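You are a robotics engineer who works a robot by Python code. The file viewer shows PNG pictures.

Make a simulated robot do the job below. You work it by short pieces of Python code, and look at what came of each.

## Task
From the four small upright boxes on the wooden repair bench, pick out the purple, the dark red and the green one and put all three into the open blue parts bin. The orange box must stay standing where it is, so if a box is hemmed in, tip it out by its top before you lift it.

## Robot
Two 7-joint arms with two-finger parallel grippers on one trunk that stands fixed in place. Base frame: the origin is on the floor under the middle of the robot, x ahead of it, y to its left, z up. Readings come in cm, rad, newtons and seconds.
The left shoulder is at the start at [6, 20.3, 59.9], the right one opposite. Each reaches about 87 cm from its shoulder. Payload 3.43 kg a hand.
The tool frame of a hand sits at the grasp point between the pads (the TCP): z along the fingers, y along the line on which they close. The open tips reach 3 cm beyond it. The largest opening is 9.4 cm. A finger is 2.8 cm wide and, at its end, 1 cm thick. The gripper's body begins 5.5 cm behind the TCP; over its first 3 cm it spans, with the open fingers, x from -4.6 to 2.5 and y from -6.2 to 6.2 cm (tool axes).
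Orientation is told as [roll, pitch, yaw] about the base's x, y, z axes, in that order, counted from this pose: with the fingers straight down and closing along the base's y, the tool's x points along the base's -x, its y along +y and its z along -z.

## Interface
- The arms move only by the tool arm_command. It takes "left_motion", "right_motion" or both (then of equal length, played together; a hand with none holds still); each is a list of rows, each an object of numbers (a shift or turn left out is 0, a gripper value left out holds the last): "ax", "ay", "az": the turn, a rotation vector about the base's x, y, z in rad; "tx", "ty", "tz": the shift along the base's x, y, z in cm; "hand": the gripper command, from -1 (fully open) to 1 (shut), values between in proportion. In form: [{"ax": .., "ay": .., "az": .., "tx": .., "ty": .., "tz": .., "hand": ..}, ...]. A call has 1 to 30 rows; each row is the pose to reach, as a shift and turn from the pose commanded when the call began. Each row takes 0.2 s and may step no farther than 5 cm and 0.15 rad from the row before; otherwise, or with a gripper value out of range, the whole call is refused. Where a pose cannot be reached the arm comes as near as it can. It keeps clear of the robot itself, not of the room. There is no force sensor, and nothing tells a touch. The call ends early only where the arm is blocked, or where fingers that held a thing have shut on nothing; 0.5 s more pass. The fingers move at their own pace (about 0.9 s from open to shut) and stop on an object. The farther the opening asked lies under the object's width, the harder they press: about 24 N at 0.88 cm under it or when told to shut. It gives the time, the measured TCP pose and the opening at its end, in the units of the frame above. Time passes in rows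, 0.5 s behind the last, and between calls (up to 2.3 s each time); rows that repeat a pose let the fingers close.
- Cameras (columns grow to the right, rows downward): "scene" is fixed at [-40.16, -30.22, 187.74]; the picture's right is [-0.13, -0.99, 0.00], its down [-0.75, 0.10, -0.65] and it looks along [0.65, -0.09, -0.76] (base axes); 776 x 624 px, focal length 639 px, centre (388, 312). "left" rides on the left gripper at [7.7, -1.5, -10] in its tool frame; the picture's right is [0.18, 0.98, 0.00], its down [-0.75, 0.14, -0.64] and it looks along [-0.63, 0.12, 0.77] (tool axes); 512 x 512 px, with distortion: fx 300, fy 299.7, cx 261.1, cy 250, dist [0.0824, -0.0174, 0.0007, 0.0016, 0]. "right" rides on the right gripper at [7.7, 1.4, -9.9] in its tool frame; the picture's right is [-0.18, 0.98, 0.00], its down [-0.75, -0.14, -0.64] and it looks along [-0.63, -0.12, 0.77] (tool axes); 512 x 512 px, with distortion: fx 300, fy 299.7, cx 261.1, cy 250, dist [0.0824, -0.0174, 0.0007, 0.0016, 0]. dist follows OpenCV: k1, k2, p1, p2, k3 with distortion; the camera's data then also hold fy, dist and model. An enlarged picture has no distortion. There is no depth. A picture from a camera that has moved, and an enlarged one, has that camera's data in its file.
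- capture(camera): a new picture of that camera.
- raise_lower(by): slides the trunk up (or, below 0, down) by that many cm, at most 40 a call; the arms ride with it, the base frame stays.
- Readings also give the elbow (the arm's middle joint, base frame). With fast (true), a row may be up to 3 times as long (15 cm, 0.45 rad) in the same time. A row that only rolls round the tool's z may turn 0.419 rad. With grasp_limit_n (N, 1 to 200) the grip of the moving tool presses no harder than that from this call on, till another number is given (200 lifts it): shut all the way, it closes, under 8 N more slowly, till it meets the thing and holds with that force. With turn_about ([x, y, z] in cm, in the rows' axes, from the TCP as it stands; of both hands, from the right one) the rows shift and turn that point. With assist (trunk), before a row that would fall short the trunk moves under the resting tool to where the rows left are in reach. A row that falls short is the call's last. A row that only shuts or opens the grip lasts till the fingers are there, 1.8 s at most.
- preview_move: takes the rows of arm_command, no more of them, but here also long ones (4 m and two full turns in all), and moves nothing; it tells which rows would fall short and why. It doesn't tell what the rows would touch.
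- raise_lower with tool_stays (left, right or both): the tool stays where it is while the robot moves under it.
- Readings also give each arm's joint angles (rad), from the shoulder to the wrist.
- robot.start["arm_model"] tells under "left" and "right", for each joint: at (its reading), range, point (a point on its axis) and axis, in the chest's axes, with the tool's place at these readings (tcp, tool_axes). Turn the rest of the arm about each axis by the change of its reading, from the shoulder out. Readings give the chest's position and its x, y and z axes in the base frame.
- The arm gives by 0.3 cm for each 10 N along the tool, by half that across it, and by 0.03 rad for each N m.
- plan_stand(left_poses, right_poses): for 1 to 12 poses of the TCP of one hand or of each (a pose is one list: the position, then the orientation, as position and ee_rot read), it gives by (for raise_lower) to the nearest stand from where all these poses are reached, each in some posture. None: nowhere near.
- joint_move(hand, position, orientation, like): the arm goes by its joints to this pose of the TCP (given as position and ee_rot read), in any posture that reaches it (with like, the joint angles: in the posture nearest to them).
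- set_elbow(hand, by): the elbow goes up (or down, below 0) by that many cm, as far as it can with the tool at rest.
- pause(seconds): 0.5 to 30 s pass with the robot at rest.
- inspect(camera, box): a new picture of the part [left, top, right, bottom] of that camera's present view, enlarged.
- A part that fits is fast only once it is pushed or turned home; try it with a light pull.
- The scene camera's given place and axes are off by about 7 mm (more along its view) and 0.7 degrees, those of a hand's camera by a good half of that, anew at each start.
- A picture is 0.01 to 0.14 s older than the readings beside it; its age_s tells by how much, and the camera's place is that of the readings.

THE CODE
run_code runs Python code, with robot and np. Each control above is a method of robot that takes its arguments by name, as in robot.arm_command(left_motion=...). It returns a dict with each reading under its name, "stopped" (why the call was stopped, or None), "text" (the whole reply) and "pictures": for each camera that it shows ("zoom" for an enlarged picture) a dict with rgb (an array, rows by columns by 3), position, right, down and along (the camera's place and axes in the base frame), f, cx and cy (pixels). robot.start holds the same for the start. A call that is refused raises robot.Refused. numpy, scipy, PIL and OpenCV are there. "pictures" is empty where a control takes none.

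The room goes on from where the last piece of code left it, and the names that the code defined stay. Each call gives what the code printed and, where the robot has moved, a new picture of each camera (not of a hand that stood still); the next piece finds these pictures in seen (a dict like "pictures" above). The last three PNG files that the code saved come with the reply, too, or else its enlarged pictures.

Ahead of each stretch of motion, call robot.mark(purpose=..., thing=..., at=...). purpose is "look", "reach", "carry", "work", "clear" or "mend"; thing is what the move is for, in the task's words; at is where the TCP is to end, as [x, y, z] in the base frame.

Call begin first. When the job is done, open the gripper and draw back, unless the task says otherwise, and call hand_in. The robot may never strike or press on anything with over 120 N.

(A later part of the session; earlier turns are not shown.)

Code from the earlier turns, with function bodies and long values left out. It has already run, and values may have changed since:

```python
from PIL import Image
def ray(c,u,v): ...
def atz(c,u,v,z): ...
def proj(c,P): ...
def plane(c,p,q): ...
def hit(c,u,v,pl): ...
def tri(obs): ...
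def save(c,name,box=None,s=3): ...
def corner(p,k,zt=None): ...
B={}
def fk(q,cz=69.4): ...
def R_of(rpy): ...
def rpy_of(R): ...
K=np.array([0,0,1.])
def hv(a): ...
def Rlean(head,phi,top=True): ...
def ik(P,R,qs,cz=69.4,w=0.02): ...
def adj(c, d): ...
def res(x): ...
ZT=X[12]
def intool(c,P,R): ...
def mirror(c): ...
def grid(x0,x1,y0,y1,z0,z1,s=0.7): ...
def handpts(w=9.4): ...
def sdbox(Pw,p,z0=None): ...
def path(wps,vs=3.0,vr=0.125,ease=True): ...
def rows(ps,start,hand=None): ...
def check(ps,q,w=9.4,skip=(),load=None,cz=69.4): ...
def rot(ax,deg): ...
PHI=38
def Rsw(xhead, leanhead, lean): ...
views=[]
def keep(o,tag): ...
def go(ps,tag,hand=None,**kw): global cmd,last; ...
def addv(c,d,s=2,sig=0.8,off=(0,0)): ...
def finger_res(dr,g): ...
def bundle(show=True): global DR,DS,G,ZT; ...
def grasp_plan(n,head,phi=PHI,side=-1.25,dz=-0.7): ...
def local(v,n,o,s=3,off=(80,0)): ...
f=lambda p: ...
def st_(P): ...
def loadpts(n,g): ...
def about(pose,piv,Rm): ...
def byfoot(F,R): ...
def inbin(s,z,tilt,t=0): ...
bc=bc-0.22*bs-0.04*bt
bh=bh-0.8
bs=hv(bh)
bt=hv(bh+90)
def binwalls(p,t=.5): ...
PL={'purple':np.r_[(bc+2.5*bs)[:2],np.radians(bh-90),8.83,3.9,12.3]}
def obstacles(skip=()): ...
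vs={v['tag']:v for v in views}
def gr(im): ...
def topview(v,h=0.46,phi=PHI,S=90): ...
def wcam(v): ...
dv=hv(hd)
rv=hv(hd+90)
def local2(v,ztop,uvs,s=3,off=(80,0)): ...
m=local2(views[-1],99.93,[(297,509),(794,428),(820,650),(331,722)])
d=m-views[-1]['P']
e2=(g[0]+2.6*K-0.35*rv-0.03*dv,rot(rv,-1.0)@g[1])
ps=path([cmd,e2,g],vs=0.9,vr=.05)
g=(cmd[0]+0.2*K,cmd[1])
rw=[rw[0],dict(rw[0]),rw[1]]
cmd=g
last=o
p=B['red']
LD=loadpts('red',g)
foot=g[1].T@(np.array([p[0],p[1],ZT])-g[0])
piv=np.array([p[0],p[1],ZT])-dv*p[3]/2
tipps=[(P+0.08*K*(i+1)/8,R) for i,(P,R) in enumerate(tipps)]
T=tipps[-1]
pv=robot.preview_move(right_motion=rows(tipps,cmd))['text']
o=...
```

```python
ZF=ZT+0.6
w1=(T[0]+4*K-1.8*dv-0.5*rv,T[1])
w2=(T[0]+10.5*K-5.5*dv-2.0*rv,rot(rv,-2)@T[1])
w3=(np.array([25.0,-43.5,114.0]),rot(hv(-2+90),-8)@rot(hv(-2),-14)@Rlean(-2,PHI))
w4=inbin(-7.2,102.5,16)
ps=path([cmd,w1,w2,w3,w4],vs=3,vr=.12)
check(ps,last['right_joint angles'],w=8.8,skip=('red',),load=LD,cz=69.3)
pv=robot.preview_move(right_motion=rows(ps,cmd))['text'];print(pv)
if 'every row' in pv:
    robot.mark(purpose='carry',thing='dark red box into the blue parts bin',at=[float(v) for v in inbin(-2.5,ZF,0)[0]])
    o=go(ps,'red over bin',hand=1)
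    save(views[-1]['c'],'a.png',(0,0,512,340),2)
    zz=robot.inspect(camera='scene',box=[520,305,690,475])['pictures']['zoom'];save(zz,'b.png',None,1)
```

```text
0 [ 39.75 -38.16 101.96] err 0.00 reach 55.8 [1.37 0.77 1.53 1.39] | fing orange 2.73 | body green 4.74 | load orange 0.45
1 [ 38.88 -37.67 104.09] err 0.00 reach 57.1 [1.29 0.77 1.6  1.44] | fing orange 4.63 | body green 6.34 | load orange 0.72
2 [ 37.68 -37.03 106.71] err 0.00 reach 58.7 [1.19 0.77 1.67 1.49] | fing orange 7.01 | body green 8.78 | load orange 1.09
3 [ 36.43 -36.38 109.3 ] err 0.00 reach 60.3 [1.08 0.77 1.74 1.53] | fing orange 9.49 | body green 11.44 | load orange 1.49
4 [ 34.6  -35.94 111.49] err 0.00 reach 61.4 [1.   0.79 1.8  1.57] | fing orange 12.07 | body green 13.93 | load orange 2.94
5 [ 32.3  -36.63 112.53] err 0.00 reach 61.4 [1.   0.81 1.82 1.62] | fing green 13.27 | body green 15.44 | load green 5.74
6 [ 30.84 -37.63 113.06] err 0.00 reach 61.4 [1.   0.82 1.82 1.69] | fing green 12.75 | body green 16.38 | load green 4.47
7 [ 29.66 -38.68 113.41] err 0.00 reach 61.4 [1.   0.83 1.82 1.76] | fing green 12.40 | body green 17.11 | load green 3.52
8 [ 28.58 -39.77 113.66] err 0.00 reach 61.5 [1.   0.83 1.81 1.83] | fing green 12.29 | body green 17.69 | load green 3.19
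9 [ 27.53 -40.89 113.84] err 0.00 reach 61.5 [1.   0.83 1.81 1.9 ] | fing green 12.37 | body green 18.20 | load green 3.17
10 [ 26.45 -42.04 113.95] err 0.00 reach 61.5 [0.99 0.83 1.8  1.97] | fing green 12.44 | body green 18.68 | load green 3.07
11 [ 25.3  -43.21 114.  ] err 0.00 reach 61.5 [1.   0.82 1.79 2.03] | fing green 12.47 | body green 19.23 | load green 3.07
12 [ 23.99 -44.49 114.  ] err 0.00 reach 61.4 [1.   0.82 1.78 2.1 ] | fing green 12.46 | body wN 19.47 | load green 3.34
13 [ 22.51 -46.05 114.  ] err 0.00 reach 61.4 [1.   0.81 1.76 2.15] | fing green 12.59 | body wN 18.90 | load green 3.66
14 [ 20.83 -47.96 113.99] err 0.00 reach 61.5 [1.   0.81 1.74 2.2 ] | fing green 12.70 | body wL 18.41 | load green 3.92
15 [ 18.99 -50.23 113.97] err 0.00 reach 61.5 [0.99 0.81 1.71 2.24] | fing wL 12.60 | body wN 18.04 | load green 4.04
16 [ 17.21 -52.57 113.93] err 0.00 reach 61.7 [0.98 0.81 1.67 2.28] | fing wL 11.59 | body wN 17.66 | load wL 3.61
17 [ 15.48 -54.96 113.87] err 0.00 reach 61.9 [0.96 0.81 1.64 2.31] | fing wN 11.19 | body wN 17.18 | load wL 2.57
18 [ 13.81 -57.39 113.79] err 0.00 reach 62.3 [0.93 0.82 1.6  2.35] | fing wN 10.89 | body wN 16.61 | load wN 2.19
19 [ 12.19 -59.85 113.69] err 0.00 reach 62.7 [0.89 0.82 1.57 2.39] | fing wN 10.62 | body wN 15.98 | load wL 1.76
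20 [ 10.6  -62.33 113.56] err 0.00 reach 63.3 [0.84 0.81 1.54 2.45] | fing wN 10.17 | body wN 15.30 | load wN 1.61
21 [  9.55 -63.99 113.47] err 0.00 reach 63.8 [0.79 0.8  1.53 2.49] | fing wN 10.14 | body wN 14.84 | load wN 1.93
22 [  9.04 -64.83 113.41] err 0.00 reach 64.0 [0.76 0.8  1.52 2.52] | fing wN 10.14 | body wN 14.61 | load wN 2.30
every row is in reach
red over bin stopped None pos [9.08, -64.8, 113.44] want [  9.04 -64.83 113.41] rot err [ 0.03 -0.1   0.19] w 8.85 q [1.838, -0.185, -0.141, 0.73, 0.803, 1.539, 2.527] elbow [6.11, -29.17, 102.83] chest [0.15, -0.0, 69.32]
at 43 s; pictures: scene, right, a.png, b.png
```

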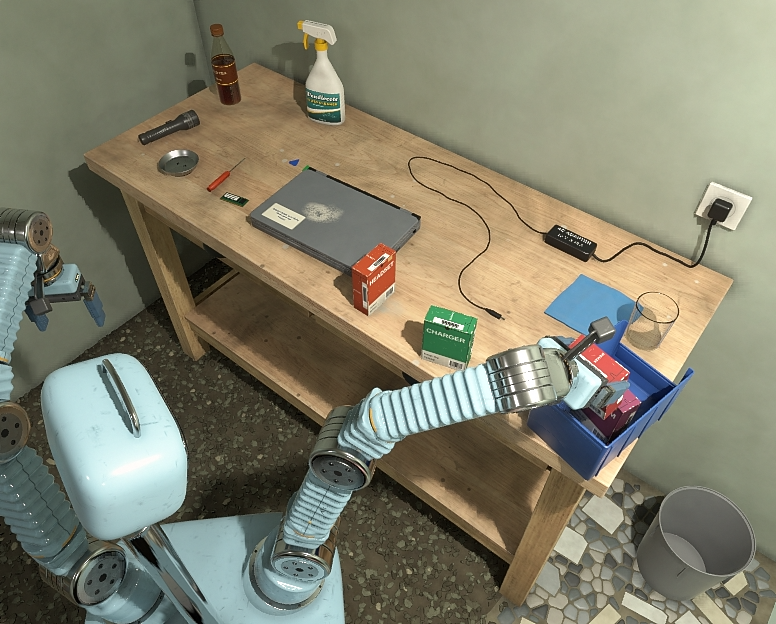

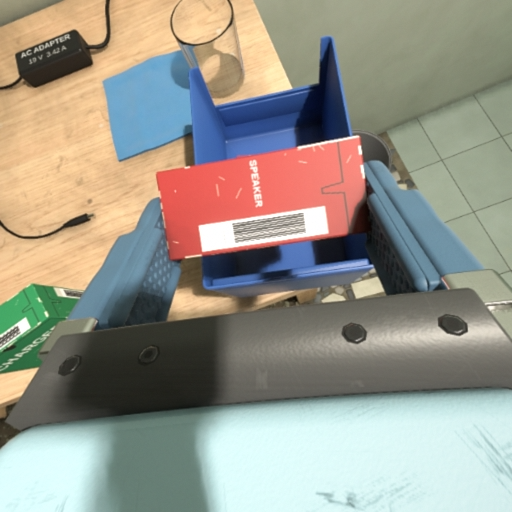

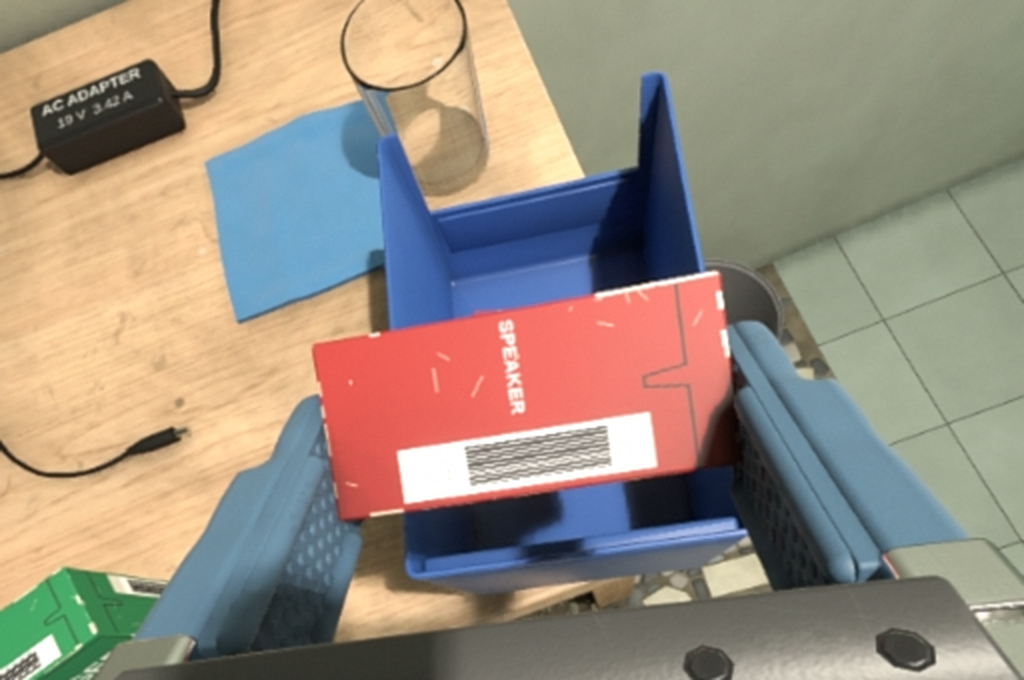

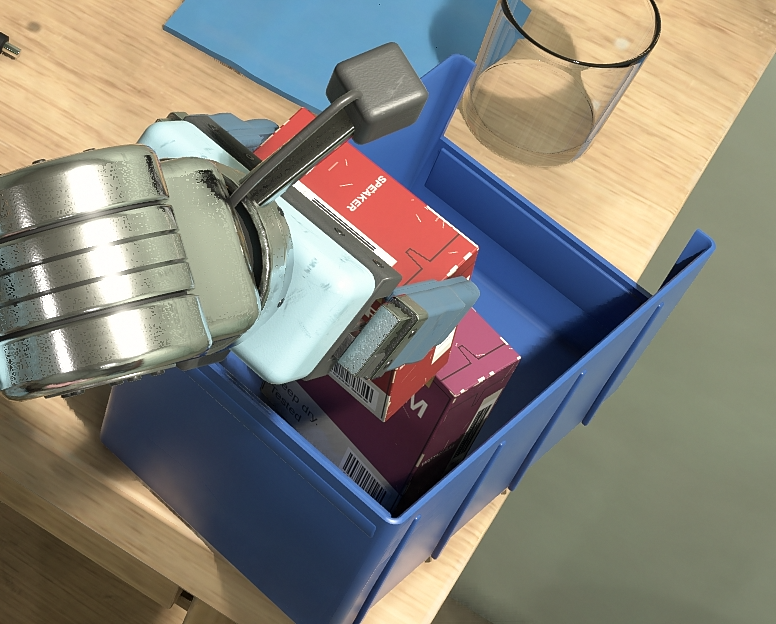

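```python
zc=adj(zz,DS);v=views[-1];cw=wcam(v)
ph=np.radians(PHI);er=np.array([np.cos(ph),0,np.sin(ph)]);eu=np.array([np.sin(ph),0,-np.cos(ph)]);ey=np.array([0,1.,0])
print('red near-right bottom',proj(zc,v['P']+v['R']@(foot-1.95*er+4.35*ey)),'seen 389,424')
print('red far-right top',proj(zc,v['P']+v['R']@(foot+1.95*er+4.35*ey+11.75*eu)),'seen 479,248')
print('purple far-right top',st_(atz(zc,522,357,100.5)),'near-right',st_(atz(zc,454,400,100.5)),'far-left (hand)',st_(atz(cw,237,156,100.5)))
print('rim',st_(atz(cw,203,289,100.3)),st_(atz(cw,374,266,100.3)),'lip',st_(atz(cw,213,279.5,99.4)),st_(atz(cw,366,259,99.4)))
ps=path([cmd,inbin(-7.25,99.3,13.5,-.1),inbin(-7.1,95.5,9,-.15),inbin(-7.0,91.8,5,-.2),inbin(-6.9,ZF+0.65,3,-.2)],vs=1.7,vr=.07)
check(ps,last['right_joint angles'],w=8.8,skip=('red',),load=LD,cz=69.3)
print(robot.preview_move(right_motion=rows(ps,cmd))['text'])
```

```text
red near-right bottom [[382.86 422.05]] seen 389,424
red far-right top [[475.45 247.23]] seen 479,248
purple far-right top [ -0.61  -5.57 100.5 ] near-right [ -4.74  -5.12 100.5 ] far-left (hand) [  0.4    3.25 100.5 ]
rim [-11.79   7.38 100.3 ] [-11.65  -7.08 100.3 ] lip [-10.91   6.71  99.4 ] [-10.83  -6.77  99.4 ]
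0 [  9.05 -64.89 112.8 ] err 0.00 reach 63.7 [0.8  0.77 1.5  2.51] | fing wN 9.51 | body wN 14.11 | load wN 1.89
1 [  9.1  -65.05 111.59] err 0.00 reach 63.0 [0.86 0.75 1.48 2.49] | fing wN 8.28 | body wN 13.10 | load purple 1.01
2 [  9.21 -65.32 110.08] err 0.00 reach 62.3 [0.93 0.73 1.45 2.47] | fing wN 6.75 | body wN 11.86 | load purple 0.83
3 [  9.41 -65.7  108.6 ] err 0.00 reach 61.8 [0.97 0.69 1.43 2.46] | fing wN 5.28 | body wN 10.61 | load purple 0.74
4 [  9.65 -66.11 107.14] err 0.00 reach 61.4 [1.   0.66 1.42 2.46] | fing wN 3.92 | body wN 9.37 | load purple 0.65
5 [  9.84 -66.46 105.66] err 0.00 reach 61.0 [1.03 0.63 1.41 2.46] | fing wR 2.57 | body wN 8.16 | load purple 0.61
6 [ 10.02 -66.8  104.17] err 0.00 reach 60.5 [1.07 0.6  1.39 2.46] | fing wR 1.50 | body wN 6.96 | load purple 0.56
7 [ 10.2  -67.11 102.67] err 0.00 reach 59.9 [1.11 0.58 1.36 2.45] | fing wN 1.03 | body wN 5.71 | load purple 0.49
8 [ 10.32 -67.3  101.67] err 0.00 reach 59.5 [1.14 0.56 1.35 2.45] | fing wN 0.54 | body wN 4.86 | load purple 0.44
9 [ 10.37 -67.39 101.17] err 0.00 reach 59.3 [1.16 0.56 1.34 2.45] | fing wN 0.29 | body wN 4.44 | load purple 0.42
every row is in reach
at 43 s; pictures: scene
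```

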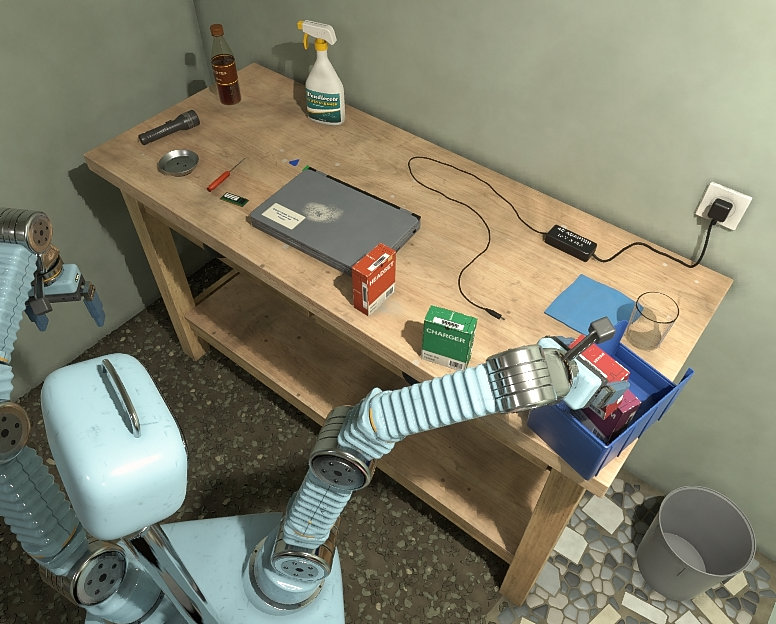

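```python
ps=path([cmd,inbin(-7.55,99.3,13,-.1),inbin(-7.35,95.5,8,-.15),inbin(-7.15,91.8,3.5,-.2),inbin(-6.95,ZF+0.65,2,-.2)],vs=1.7,vr=.07)
ps+=[inbin(s,ZF+0.55,t,-.2) for s,t in((-6.6,2.2),(-6.1,2.6),(-5.6,3),(-5.1,3),(-4.7,3))]
check(ps,last['right_joint angles'],w=8.8,skip=('red',),load=LD,cz=69.3)
pv=robot.preview_move(right_motion=rows(ps,cmd))['text'];print(pv)
if 'every row' in pv:
    o=go(ps,'red nudge1',hand=1)
    save(views[-1]['c'],'a.png',(0,0,512,340),2)
    zz=robot.inspect(camera='scene',box=[520,305,690,475])['pictures']['zoom'];save(zz,'b.png',None,1)
```

```text
0 [  9.04 -64.84 112.8 ] err 0.00 reach 63.7 [0.79 0.77 1.51 2.51] | fing wN 9.50 | body wN 14.15 | load wN 1.82
1 [  9.05 -64.94 111.57] err 0.00 reach 63.1 [0.86 0.75 1.48 2.49] | fing wN 8.24 | body wN 13.20 | load purple 1.15
2 [  9.09 -65.15 110.04] err 0.00 reach 62.4 [0.92 0.72 1.46 2.47] | fing wN 6.67 | body wN 12.01 | load wN 0.84
3 [  9.33 -65.57 108.58] err 0.00 reach 62.0 [0.95 0.68 1.45 2.47] | fing wN 5.21 | body wN 10.76 | load wN 0.72
4 [  9.62 -66.07 107.15] err 0.00 reach 61.8 [0.97 0.64 1.44 2.47] | fing wN 3.87 | body wN 9.49 | load wN 0.76
5 [  9.86 -66.51 105.68] err 0.00 reach 61.5 [1.   0.6  1.44 2.48] | fing wR 2.57 | body wN 8.26 | load purple 0.83
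6 [ 10.09 -66.92 104.22] err 0.00 reach 61.1 [1.03 0.57 1.42 2.48] | fing wR 1.51 | body wN 7.01 | load purple 0.73
7 [ 10.29 -67.26 102.72] err 0.00 reach 60.5 [1.08 0.55 1.39 2.48] | fing wN 1.17 | body wN 5.71 | load purple 0.60
8 [ 10.4  -67.44 101.72] err 0.00 reach 59.9 [1.11 0.54 1.37 2.47] | fing wN 0.69 | body wN 4.84 | load purple 0.51
9 [ 10.45 -67.52 101.21] err 0.00 reach 59.7 [1.13 0.53 1.36 2.47] | fing wN 0.43 | body wN 4.41 | load purple 0.47
10 [ 10.62 -67.78 101.1 ] err 0.00 reach 59.7 [1.13 0.53 1.35 2.47] | fing wN 0.60 | body wN 4.12 | load purple 0.12
11 [ 10.83 -68.14 101.09] err 0.00 reach 59.8 [1.12 0.53 1.34 2.47] | fing purple 0.78 | body wN 3.82 | load purple -0.31
12 [ 11.05 -68.5  101.07] err 0.00 reach 59.8 [1.12 0.53 1.33 2.48] | fing purple 0.36 | body wN 3.50 | load purple -0.78
13 [ 11.31 -68.92 101.07] err 0.00 reach 60.1 [1.1  0.52 1.33 2.49] | fing purple -0.13 | body wN 3.18 | load purple -1.23
14 [ 11.52 -69.26 101.07] err 0.00 reach 60.3 [1.09 0.51 1.33 2.5 ] | fing purple -0.29 | body wN 2.91 | load purple -1.54
every row is in reach
red nudge1 stopped None pos [11.55, -69.32, 101.22] want [ 11.52 -69.26 101.07] rot err [-0.02  0.09  0.09] w 8.85 q [1.878, -0.201, 0.143, 1.079, 0.52, 1.339, 2.496] elbow [7.53, -29.52, 102.56] chest [0.16, -0.02, 69.3]
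at 46 s; pictures: scene, right, a.png, b.png
```

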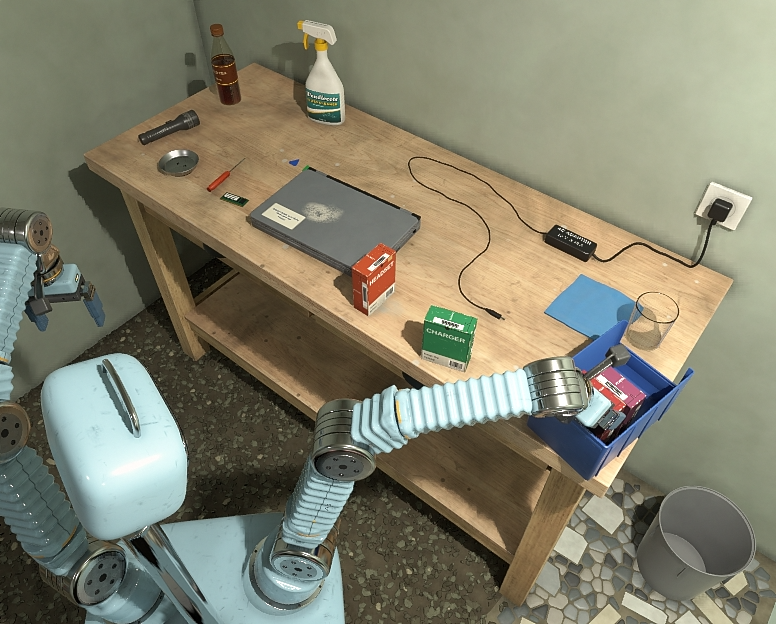

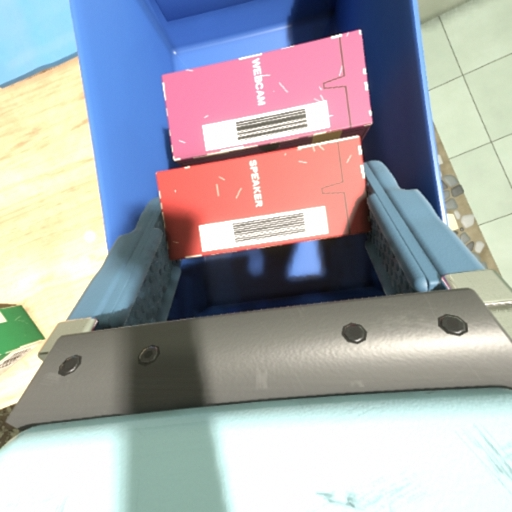

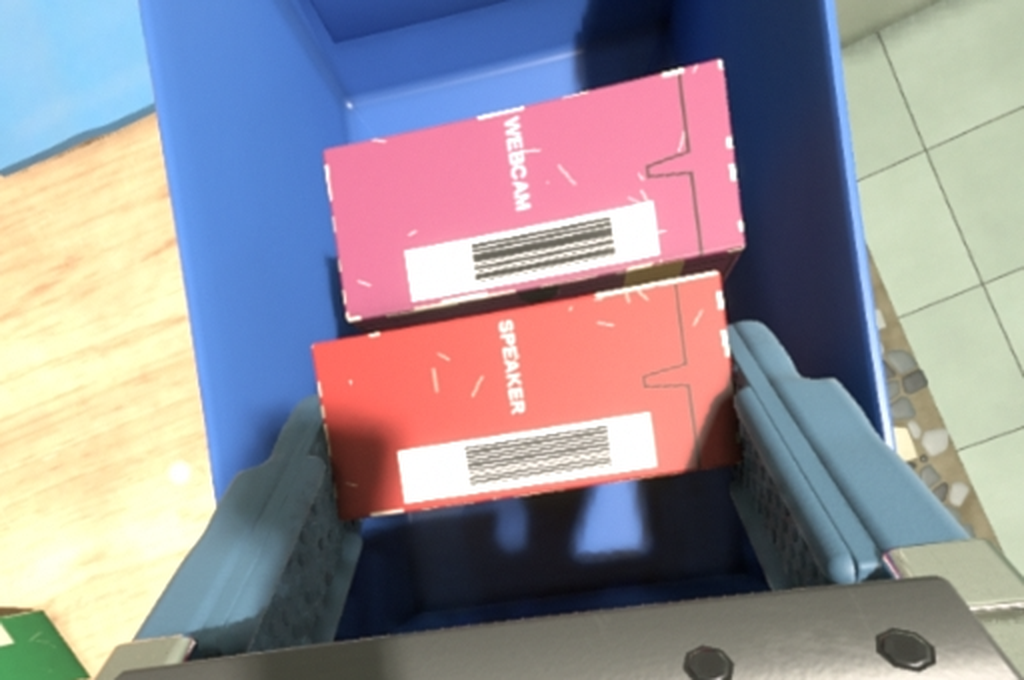

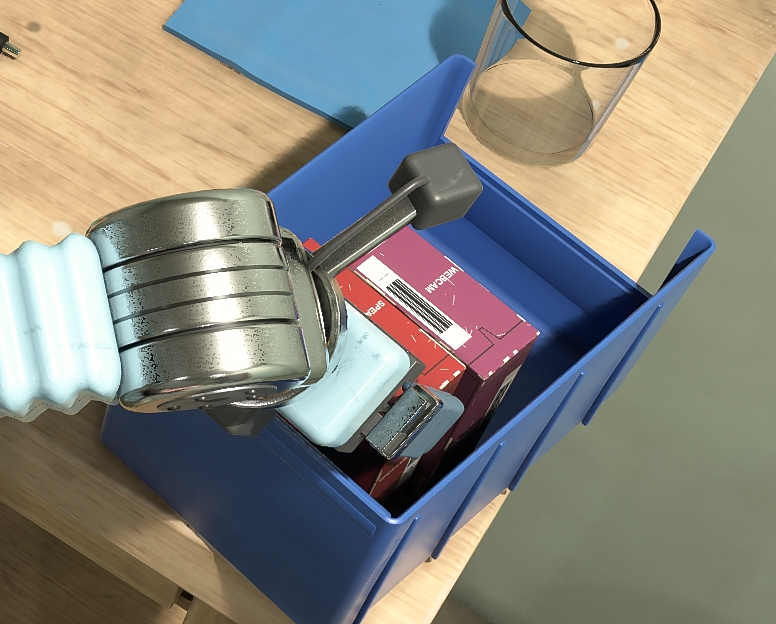

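```python
v=views[-1]
uv=[(324,151),(722,59),(745,246),(348,322)]
for z_ in (100.3,100.5,100.7):
    W=np.array([atz(wcam(v),u/2,w/2,z_) for u,w in uv]);print(z_,np.linalg.norm(W-np.roll(W,-1,0),axis=1),st_(W.mean(0)))
W=np.array([atz(wcam(vs['purple grasp']),80+u/3,w/3,100.0) for u,w in [(219,529),(866,411),(901,713),(264,800)]]);print('on bench, top 100.0:',np.linalg.norm(W-np.roll(W,-1,0),axis=1))
ps=[inbin(s,ZF+h,t,-.2) for s,h,t in((-4.3,.55,3),(-3.6,.55,3),(-2.8,.55,3),(-2.0,.55,2.8),(-1.45,.55,2.2),(-1.3,.5,1.2),(-1.45,.25,.4),(-1.5,.08,0))]
check(ps,last['right_joint angles'],w=8.8,skip=('red','purple'),load=LD,cz=69.3)
print(robot.preview_move(right_motion=rows(ps,cmd))['text'])
```

```text
100.3 [8.98 3.96 9.   3.97] [ -0.61  -0.88 100.3 ]
100.5 [8.85 3.9  8.87 3.91] [ -0.71  -0.89 100.5 ]
100.7 [8.72 3.84 8.73 3.85] [ -0.82  -0.9  100.7 ]
on bench, top 100.0: [8.77 3.86 8.68 3.84]
0 [ 11.73 -69.61 101.07] err 0.00 reach 60.5 [1.07 0.51 1.33 2.51] | fing wR 0.85 | body wN 2.67 | load bench 1.05
1 [ 12.1  -70.2  101.07] err 0.00 reach 60.9 [1.04 0.49 1.33 2.53] | fing wR 0.85 | body wN 2.21 | load bench 1.05
2 [ 12.52 -70.88 101.07] err 0.00 reach 61.3 [1.01 0.46 1.33 2.55] | fing wR 0.85 | body wN 1.87 | load bench 1.05
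3 [ 12.96 -71.6  101.08] err 0.00 reach 61.8 [0.97 0.43 1.33 2.58] | fing wR 0.85 | body wN 1.85 | load bench 1.05
4 [ 13.31 -72.17 101.1 ] err 0.00 reach 62.4 [0.92 0.39 1.35 2.61] | fing wR 0.85 | body wN 1.95 | load bench 1.08
5 [ 13.49 -72.48 101.09] err 0.00 reach 62.9 [0.87 0.35 1.38 2.64] | fing wR 0.85 | body wN 2.11 | load bench 1.06
6 [ 13.5  -72.49 100.86] err 0.00 reach 63.0 [0.86 0.34 1.39 2.64] | fing wR 0.85 | body wN 2.00 | load bench 0.84
7 [ 13.52 -72.52 100.71] err 0.00 reach 63.1 [0.86 0.33 1.39 2.65] | fing wR 0.85 | body wN 1.90 | load bench 0.68
every row is in reach
at 46 s; pictures: scene
```

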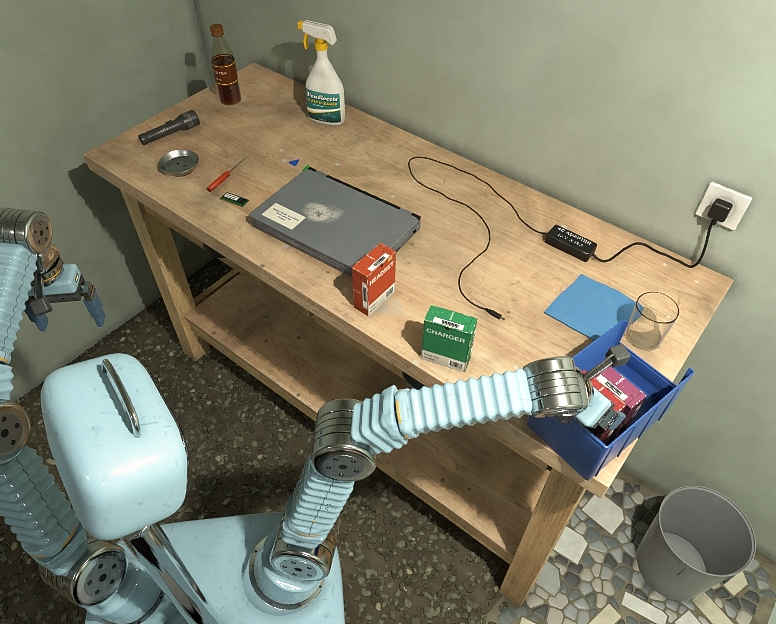

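```python
o=go(ps,'red down',hand=1)
if not o['stopped'] and o['right_position'][2]-cmd[0][2]<0.45:
    b2=(cmd[0]+5.0*K-4.6*bs,rot(bt,-5)@cmd[1])
    robot.mark(purpose='clear',thing='dark red box',at=[float(v) for v in b2[0]])
    o=go([cmd],'red open',hand=-1,grasp_limit_n=200)
Image.fromarray(np.vstack([topview(v,h=-0.1) for v in views[-2:]])).save('a.png')
```

```text
red down stopped None pos [13.6, -72.55, 100.84] want [ 13.52 -72.52 100.71] rot err [-0.09 -0.27  0.02] w 8.85 q [1.836, -0.045, 0.265, 0.852, 0.344, 1.401, 2.644] elbow [6.14, -34.28, 101.02] chest [0.16, -0.03, 69.3]
red open stopped None pos [13.62, -72.53, 100.86] want [ 13.52 -72.52 100.71] rot err [-0.02 -0.17  0.04] w 9.39 q [1.834, -0.044, 0.267, 0.848, 0.34, 1.403, 2.646] elbow [6.14, -34.28, 101.02] chest [0.16, -0.02, 69.3]
at 49 s; pictures: scene, right, a.png
```

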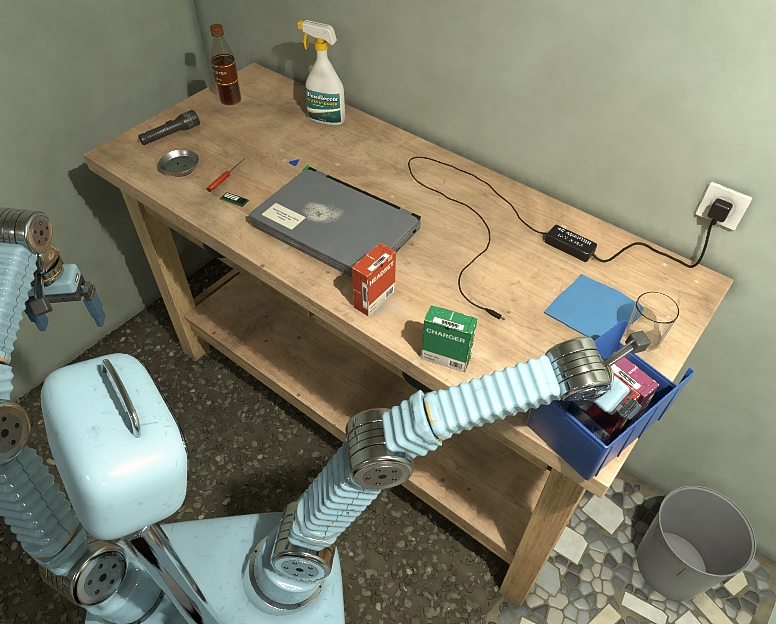

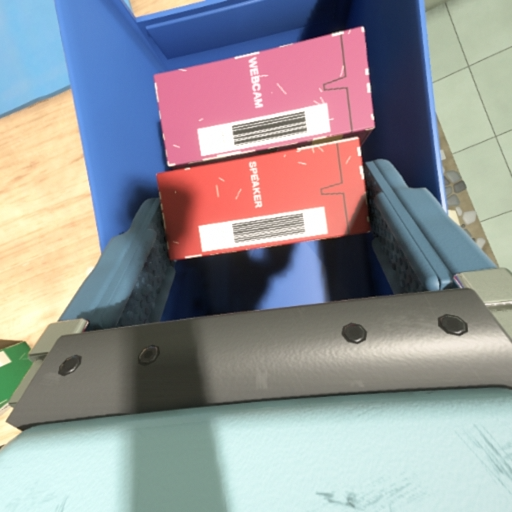

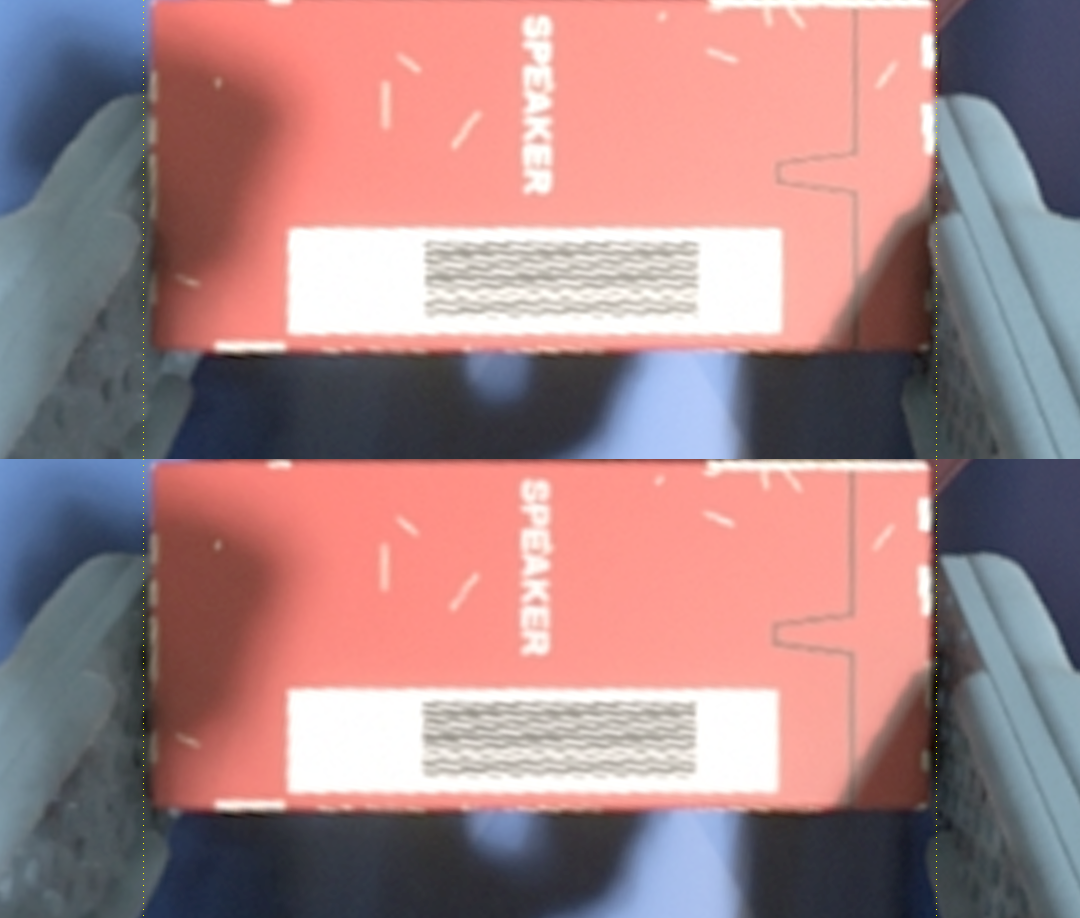

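```python
PL['red']=np.r_[(bc-1.45*bs-0.15*bt)[:2],np.radians(bh-90),8.85,3.9,12.3]
PL['purple']=np.r_[(bc+2.7*bs-0.6*bt)[:2],np.radians(bh-90),8.83,3.9,12.35]
b1=(cmd[0]+1.9*K-1.6*bs,rot(bt,-1.5)@cmd[1])
back=path([cmd,b1,b2],vs=1.7,vr=.06)
o=go(back,'red back')
save(views[-1]['c'],'a.png',(80,0,430,320),3)
mg=local2(vs['over green'],ZT+11.88,[(408,286),(401,548),(499,531),(530,289)],s=2,off=(0,0))
B['green'][:2]=mg[:2]
p=B['green'];hr=np.degrees(p[2])-90;rv=hv(hr);dv=hv(hr-90)
g=grasp_plan('green',hr,dz=0.0,side=-1.7)
pre=(g[0]+5.3*K-2.2*rv,g[1]);e1=(g[0]+3.4*K-0.5*rv,g[1])
m1=(np.array([15.5,-60.5,106.8]),Rlean(-45,41))
ps=path([cmd,m1,pre,e1],vs=2.8,vr=.12)
check(ps,last['right_joint angles'],cz=69.3)
pv=robot.preview_move(right_motion=rows(ps,cmd))['text'];print(pv)
```

```text
red back stopped None pos [11.05, -68.44, 105.96] want [ 11.11 -68.6  105.71] rot err [-0.04  0.12  0.05] w 9.39 q [1.874, -0.147, 0.106, 0.852, 0.545, 1.473, 2.555] elbow [6.8, -31.09, 102.02] chest [0.15, -0.0, 69.3]
sides [8.82 3.86 8.89 3.86] centre [ 31.55 -49.94 100.07]
heading -118.02276922832237
tool [[ 2.28 -2.95  6.52]
 [-6.   -5.61  5.07]
 [-7.4  -2.46  6.8 ]
 [ 0.95  0.23  8.27]]
0 [ 11.52 -67.62 105.91] err 0.00 reach 62.7 [0.89 0.55 1.47 2.53] | fing wL 2.44 | body wN 7.38 
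1 [ 12.41 -65.7  106.27] err 0.00 reach 62.3 [0.93 0.58 1.5  2.49] | fing wL 2.72 | body wN 8.16 
2 [ 13.67 -63.35 106.62] err 0.00 reach 61.8 [0.97 0.6  1.54 2.45] | fing wN 3.39 | body wN 8.99 
3 [ 15.1  -61.08 106.79] err 0.00 reach 61.3 [1.01 0.61 1.57 2.42] | fing wN 3.27 | body wN 9.59 
4 [ 16.64 -58.88 106.79] err 0.00 reach 60.7 [1.06 0.61 1.59 2.39] | fing wN 3.21 | body wN 9.99 
5 [ 18.22 -56.71 106.73] err 0.00 reach 60.1 [1.1  0.62 1.6  2.38] | fing wN 3.15 | body wN 10.38 
6 [ 19.86 -54.59 106.63] err 0.00 reach 59.4 [1.15 0.62 1.61 2.37] | fing wL 3.77 | body wN 10.70 
7 [ 21.6  -52.54 106.49] err 0.00 reach 58.9 [1.18 0.62 1.62 2.37] | fing green 5.22 | body wL 11.01 
8 [ 23.47 -50.63 106.27] err 0.00 reach 58.3 [1.22 0.62 1.61 2.38] | fing green 4.72 | body wL 11.62 
9 [ 25.57 -48.99 105.94] err 0.00 reach 57.9 [1.25 0.62 1.6  2.4 ] | fing green 3.92 | body green 12.41 
10 [ 28.02 -48.11 105.39] err 0.00 reach 57.6 [1.26 0.63 1.58 2.42] | fing green 2.51 | body green 10.98 
11 [ 29.16 -48.57 104.16] err 0.00 reach 56.9 [1.3  0.63 1.53 2.42] | fing green 0.91 | body green 9.26 
12 [ 29.61 -48.91 103.47] err 0.00 reach 56.5 [1.33 0.63 1.5  2.42] | fing green 0.34 | body green 8.37 
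every row is in reach
at 50 s; pictures: scene, right, a.png
```

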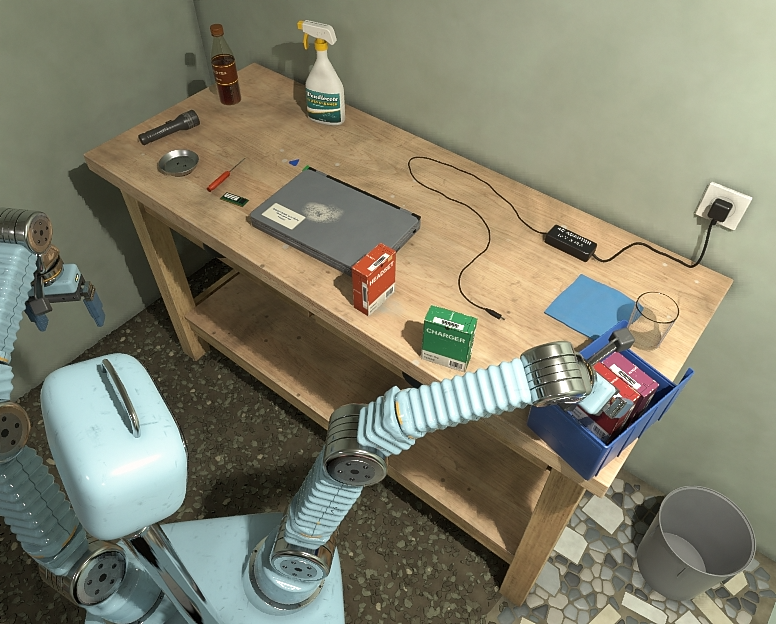

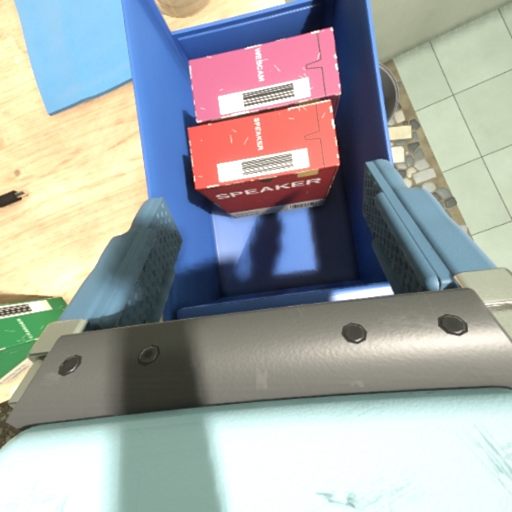

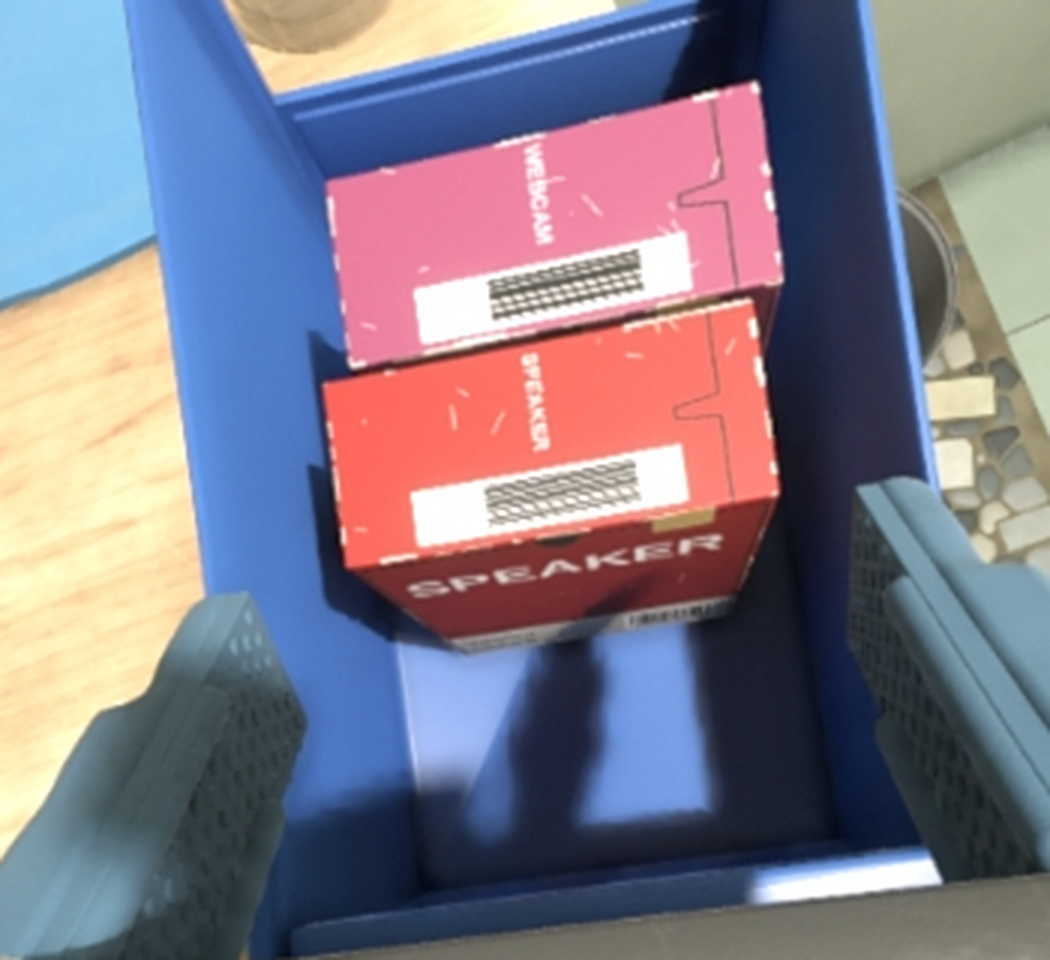

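```python
cw=wcam(views[-1])
print('red near edge',st_(atz(cw,80+346/3,570/3,100.45)),st_(atz(cw,80+779/3,492/3,100.45)),'lip',st_(atz(cw,80+300/3,926/3,99.4)),st_(atz(cw,80+925/3,848/3,99.4)))
robot.mark(purpose='reach',thing='green box',at=[float(v) for v in g[0]])
o=go(ps,'green entry')
save(views[-1]['c'],'a.png',(80,0,430,320),3)
```

```text
red near edge [ -3.66   4.32 100.45] [ -3.59  -4.61 100.45] lip [-10.99   6.64  99.4 ] [-10.93  -6.54  99.4 ]
green entry stopped None pos [29.71, -48.82, 103.6] want [ 29.61 -48.91 103.47] rot err [-0.06 -0.02  0.01] w 9.39 q [1.798, -0.571, 0.398, 1.314, 0.649, 1.522, 2.407] elbow [10.87, -16.54, 103.47] chest [0.18, 0.03, 69.32]
at 53 s; pictures: scene, right, a.png
```

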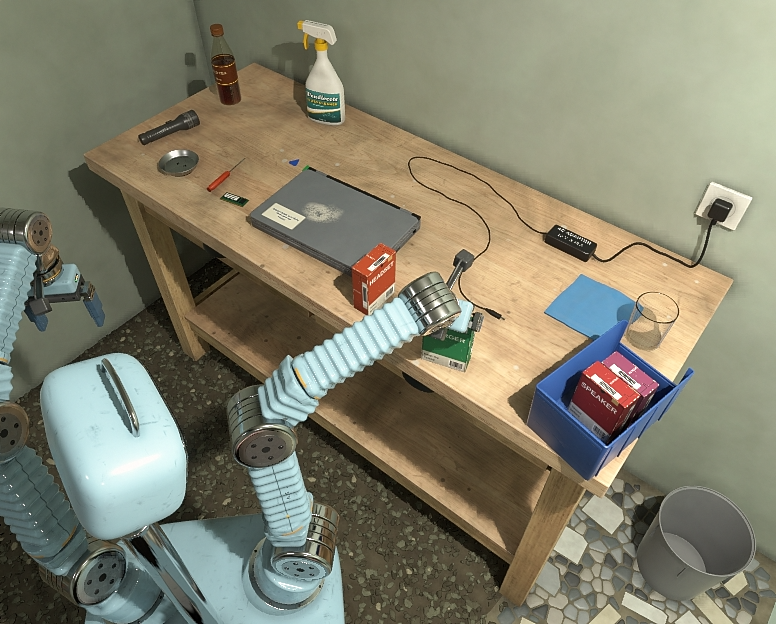

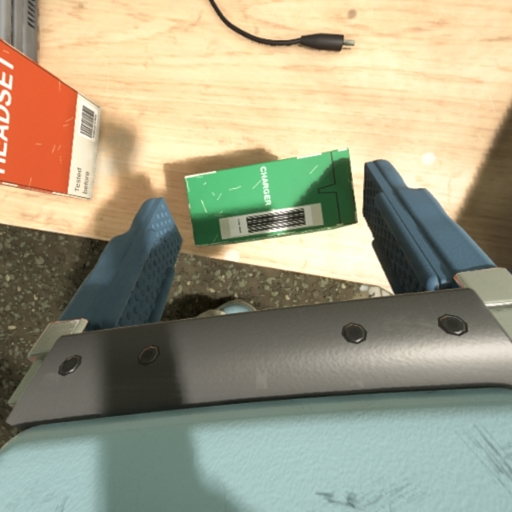

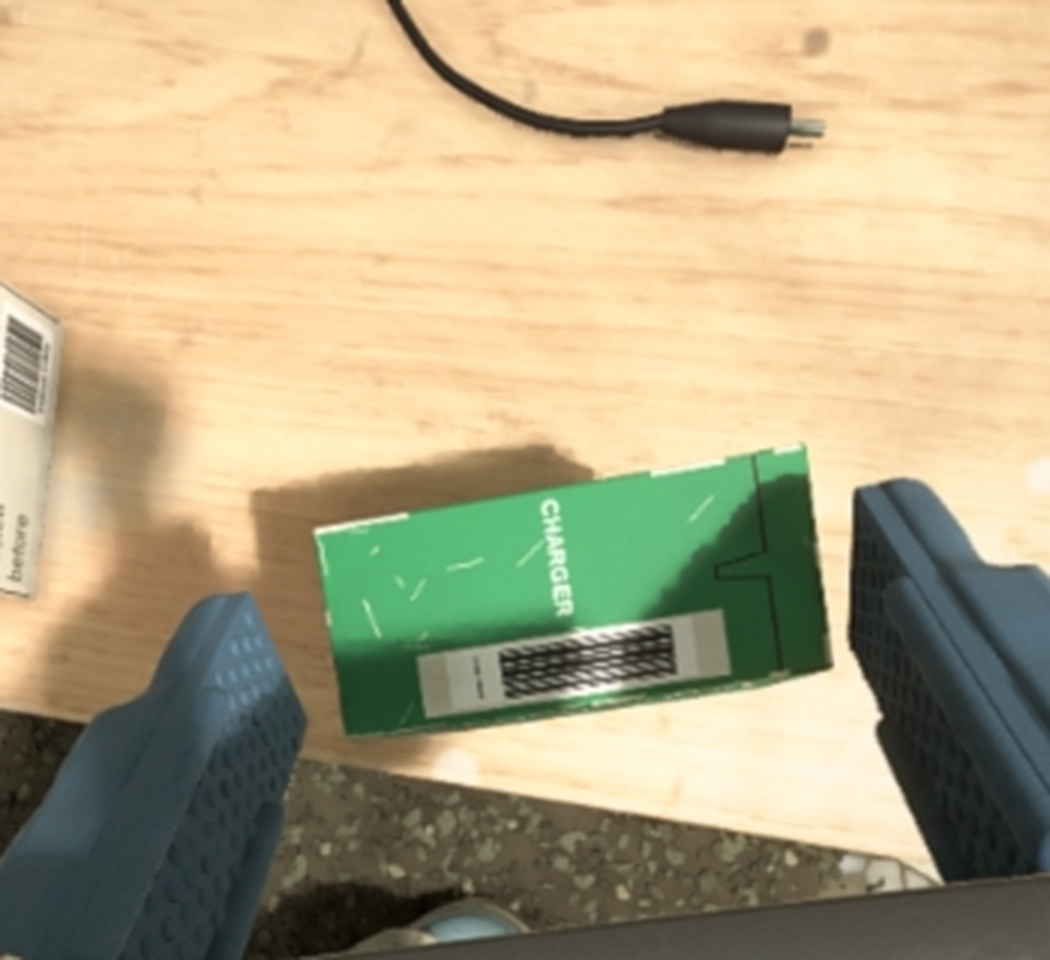

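```python
m=local2(views[-1],100.0,[(314,528),(806,441),(833,668),(347,738)])
d=m-views[-1]['P'];print('d',d@dv,'r',d@rv)
print(tri([(wcam(views[-1]),80+347/3,738/3),(wcam(vs['over green']),204,143),(wcam(vs['purple over bin']),0,0)][:2]),tri([(wcam(views[-1]),80+806/3,441/3),(wcam(vs['red over bin']),33,283)]))
g=(cmd[0]+(d@dv)*dv+(d@rv-1.7)*rv-3.5*K,g[1])
e2=(g[0]+2.9*K-0.4*rv,g[1])
ps=path([cmd,e2,g],vs=0.9,vr=.05)
pv=robot.preview_move(right_motion=rows(ps,cmd))['text'];print(pv)
if 'every row' in pv and abs(d@dv)<0.4:
    o=go(ps,'green grasp')
    Image.fromarray(topview(views[-1],h=-0.1)).save('a.png')
```

```text
sides [8.87 3.91 8.82 3.91] centre [ 31.6 -50.  100. ]
heading -118.17179181887317
tool [[ 1.09 -4.27  5.42]
 [ 1.06  4.6   5.4 ]
 [-2.02  4.56  2.99]
 [-1.99 -4.26  3.01]]
d 0.15892097297925067 r 2.22453982025483
Traceback (most recent call last):
  File "code44", line 3, in <module>
    print(tri([(wcam(views[-1]),80+347/3,738/3),(wcam(vs['over green']),204,143),(wcam(vs['purple over bin']),0,0)][:2]),tri([(wcam(views[-1]),80+806/3,441/3),(wcam(vs['red over bin']),33,283)]))
                                                                                                                                                                     ~~^^^^^^^^^^^^^^^^
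KeyError: 'red over bin'
at 53 s; pictures: none, as the robot has not moved
```

```python
vs={v['tag']:v for v in views}
print(tri([(wcam(views[-1]),80+347/3,738/3),(wcam(vs['over green']),204,143)]),tri([(wcam(views[-1]),80+806/3,441/3),(wcam(vs['red over bin']),33,283)]))
g=(cmd[0]+(d@dv)*dv+(d@rv-1.75)*rv-3.5*K,g[1])
e2=(g[0]+3.1*K-0.4*rv,g[1])
ps=path([cmd,e2,g],vs=0.9,vr=.05)
pv=robot.preview_move(right_motion=rows(ps,cmd))['text'];print(pv)
if 'every row' in pv and abs(d@dv)<0.4:
    o=go(ps,'green grasp')
    Image.fromarray(topview(views[-1],h=-0.1)).save('a.png')
```

```text
(array([ 31.96, -45.18,  99.93]), [0.01, 0.01]) (array([ 31.25, -54.89,  99.73]), [0.03, 0.03])
every row is in reach
green grasp stopped None pos [30.02, -49.04, 100.1] want [ 29.95 -49.27  99.97] rot err [-0.06 -0.02  0.01] w 9.39 q [1.801, -0.62, 0.398, 1.477, 0.679, 1.428, 2.334] elbow [11.33, -15.14, 103.19] chest [0.18, 0.04, 69.31]
at 55 s; pictures: scene, right, a.png
```

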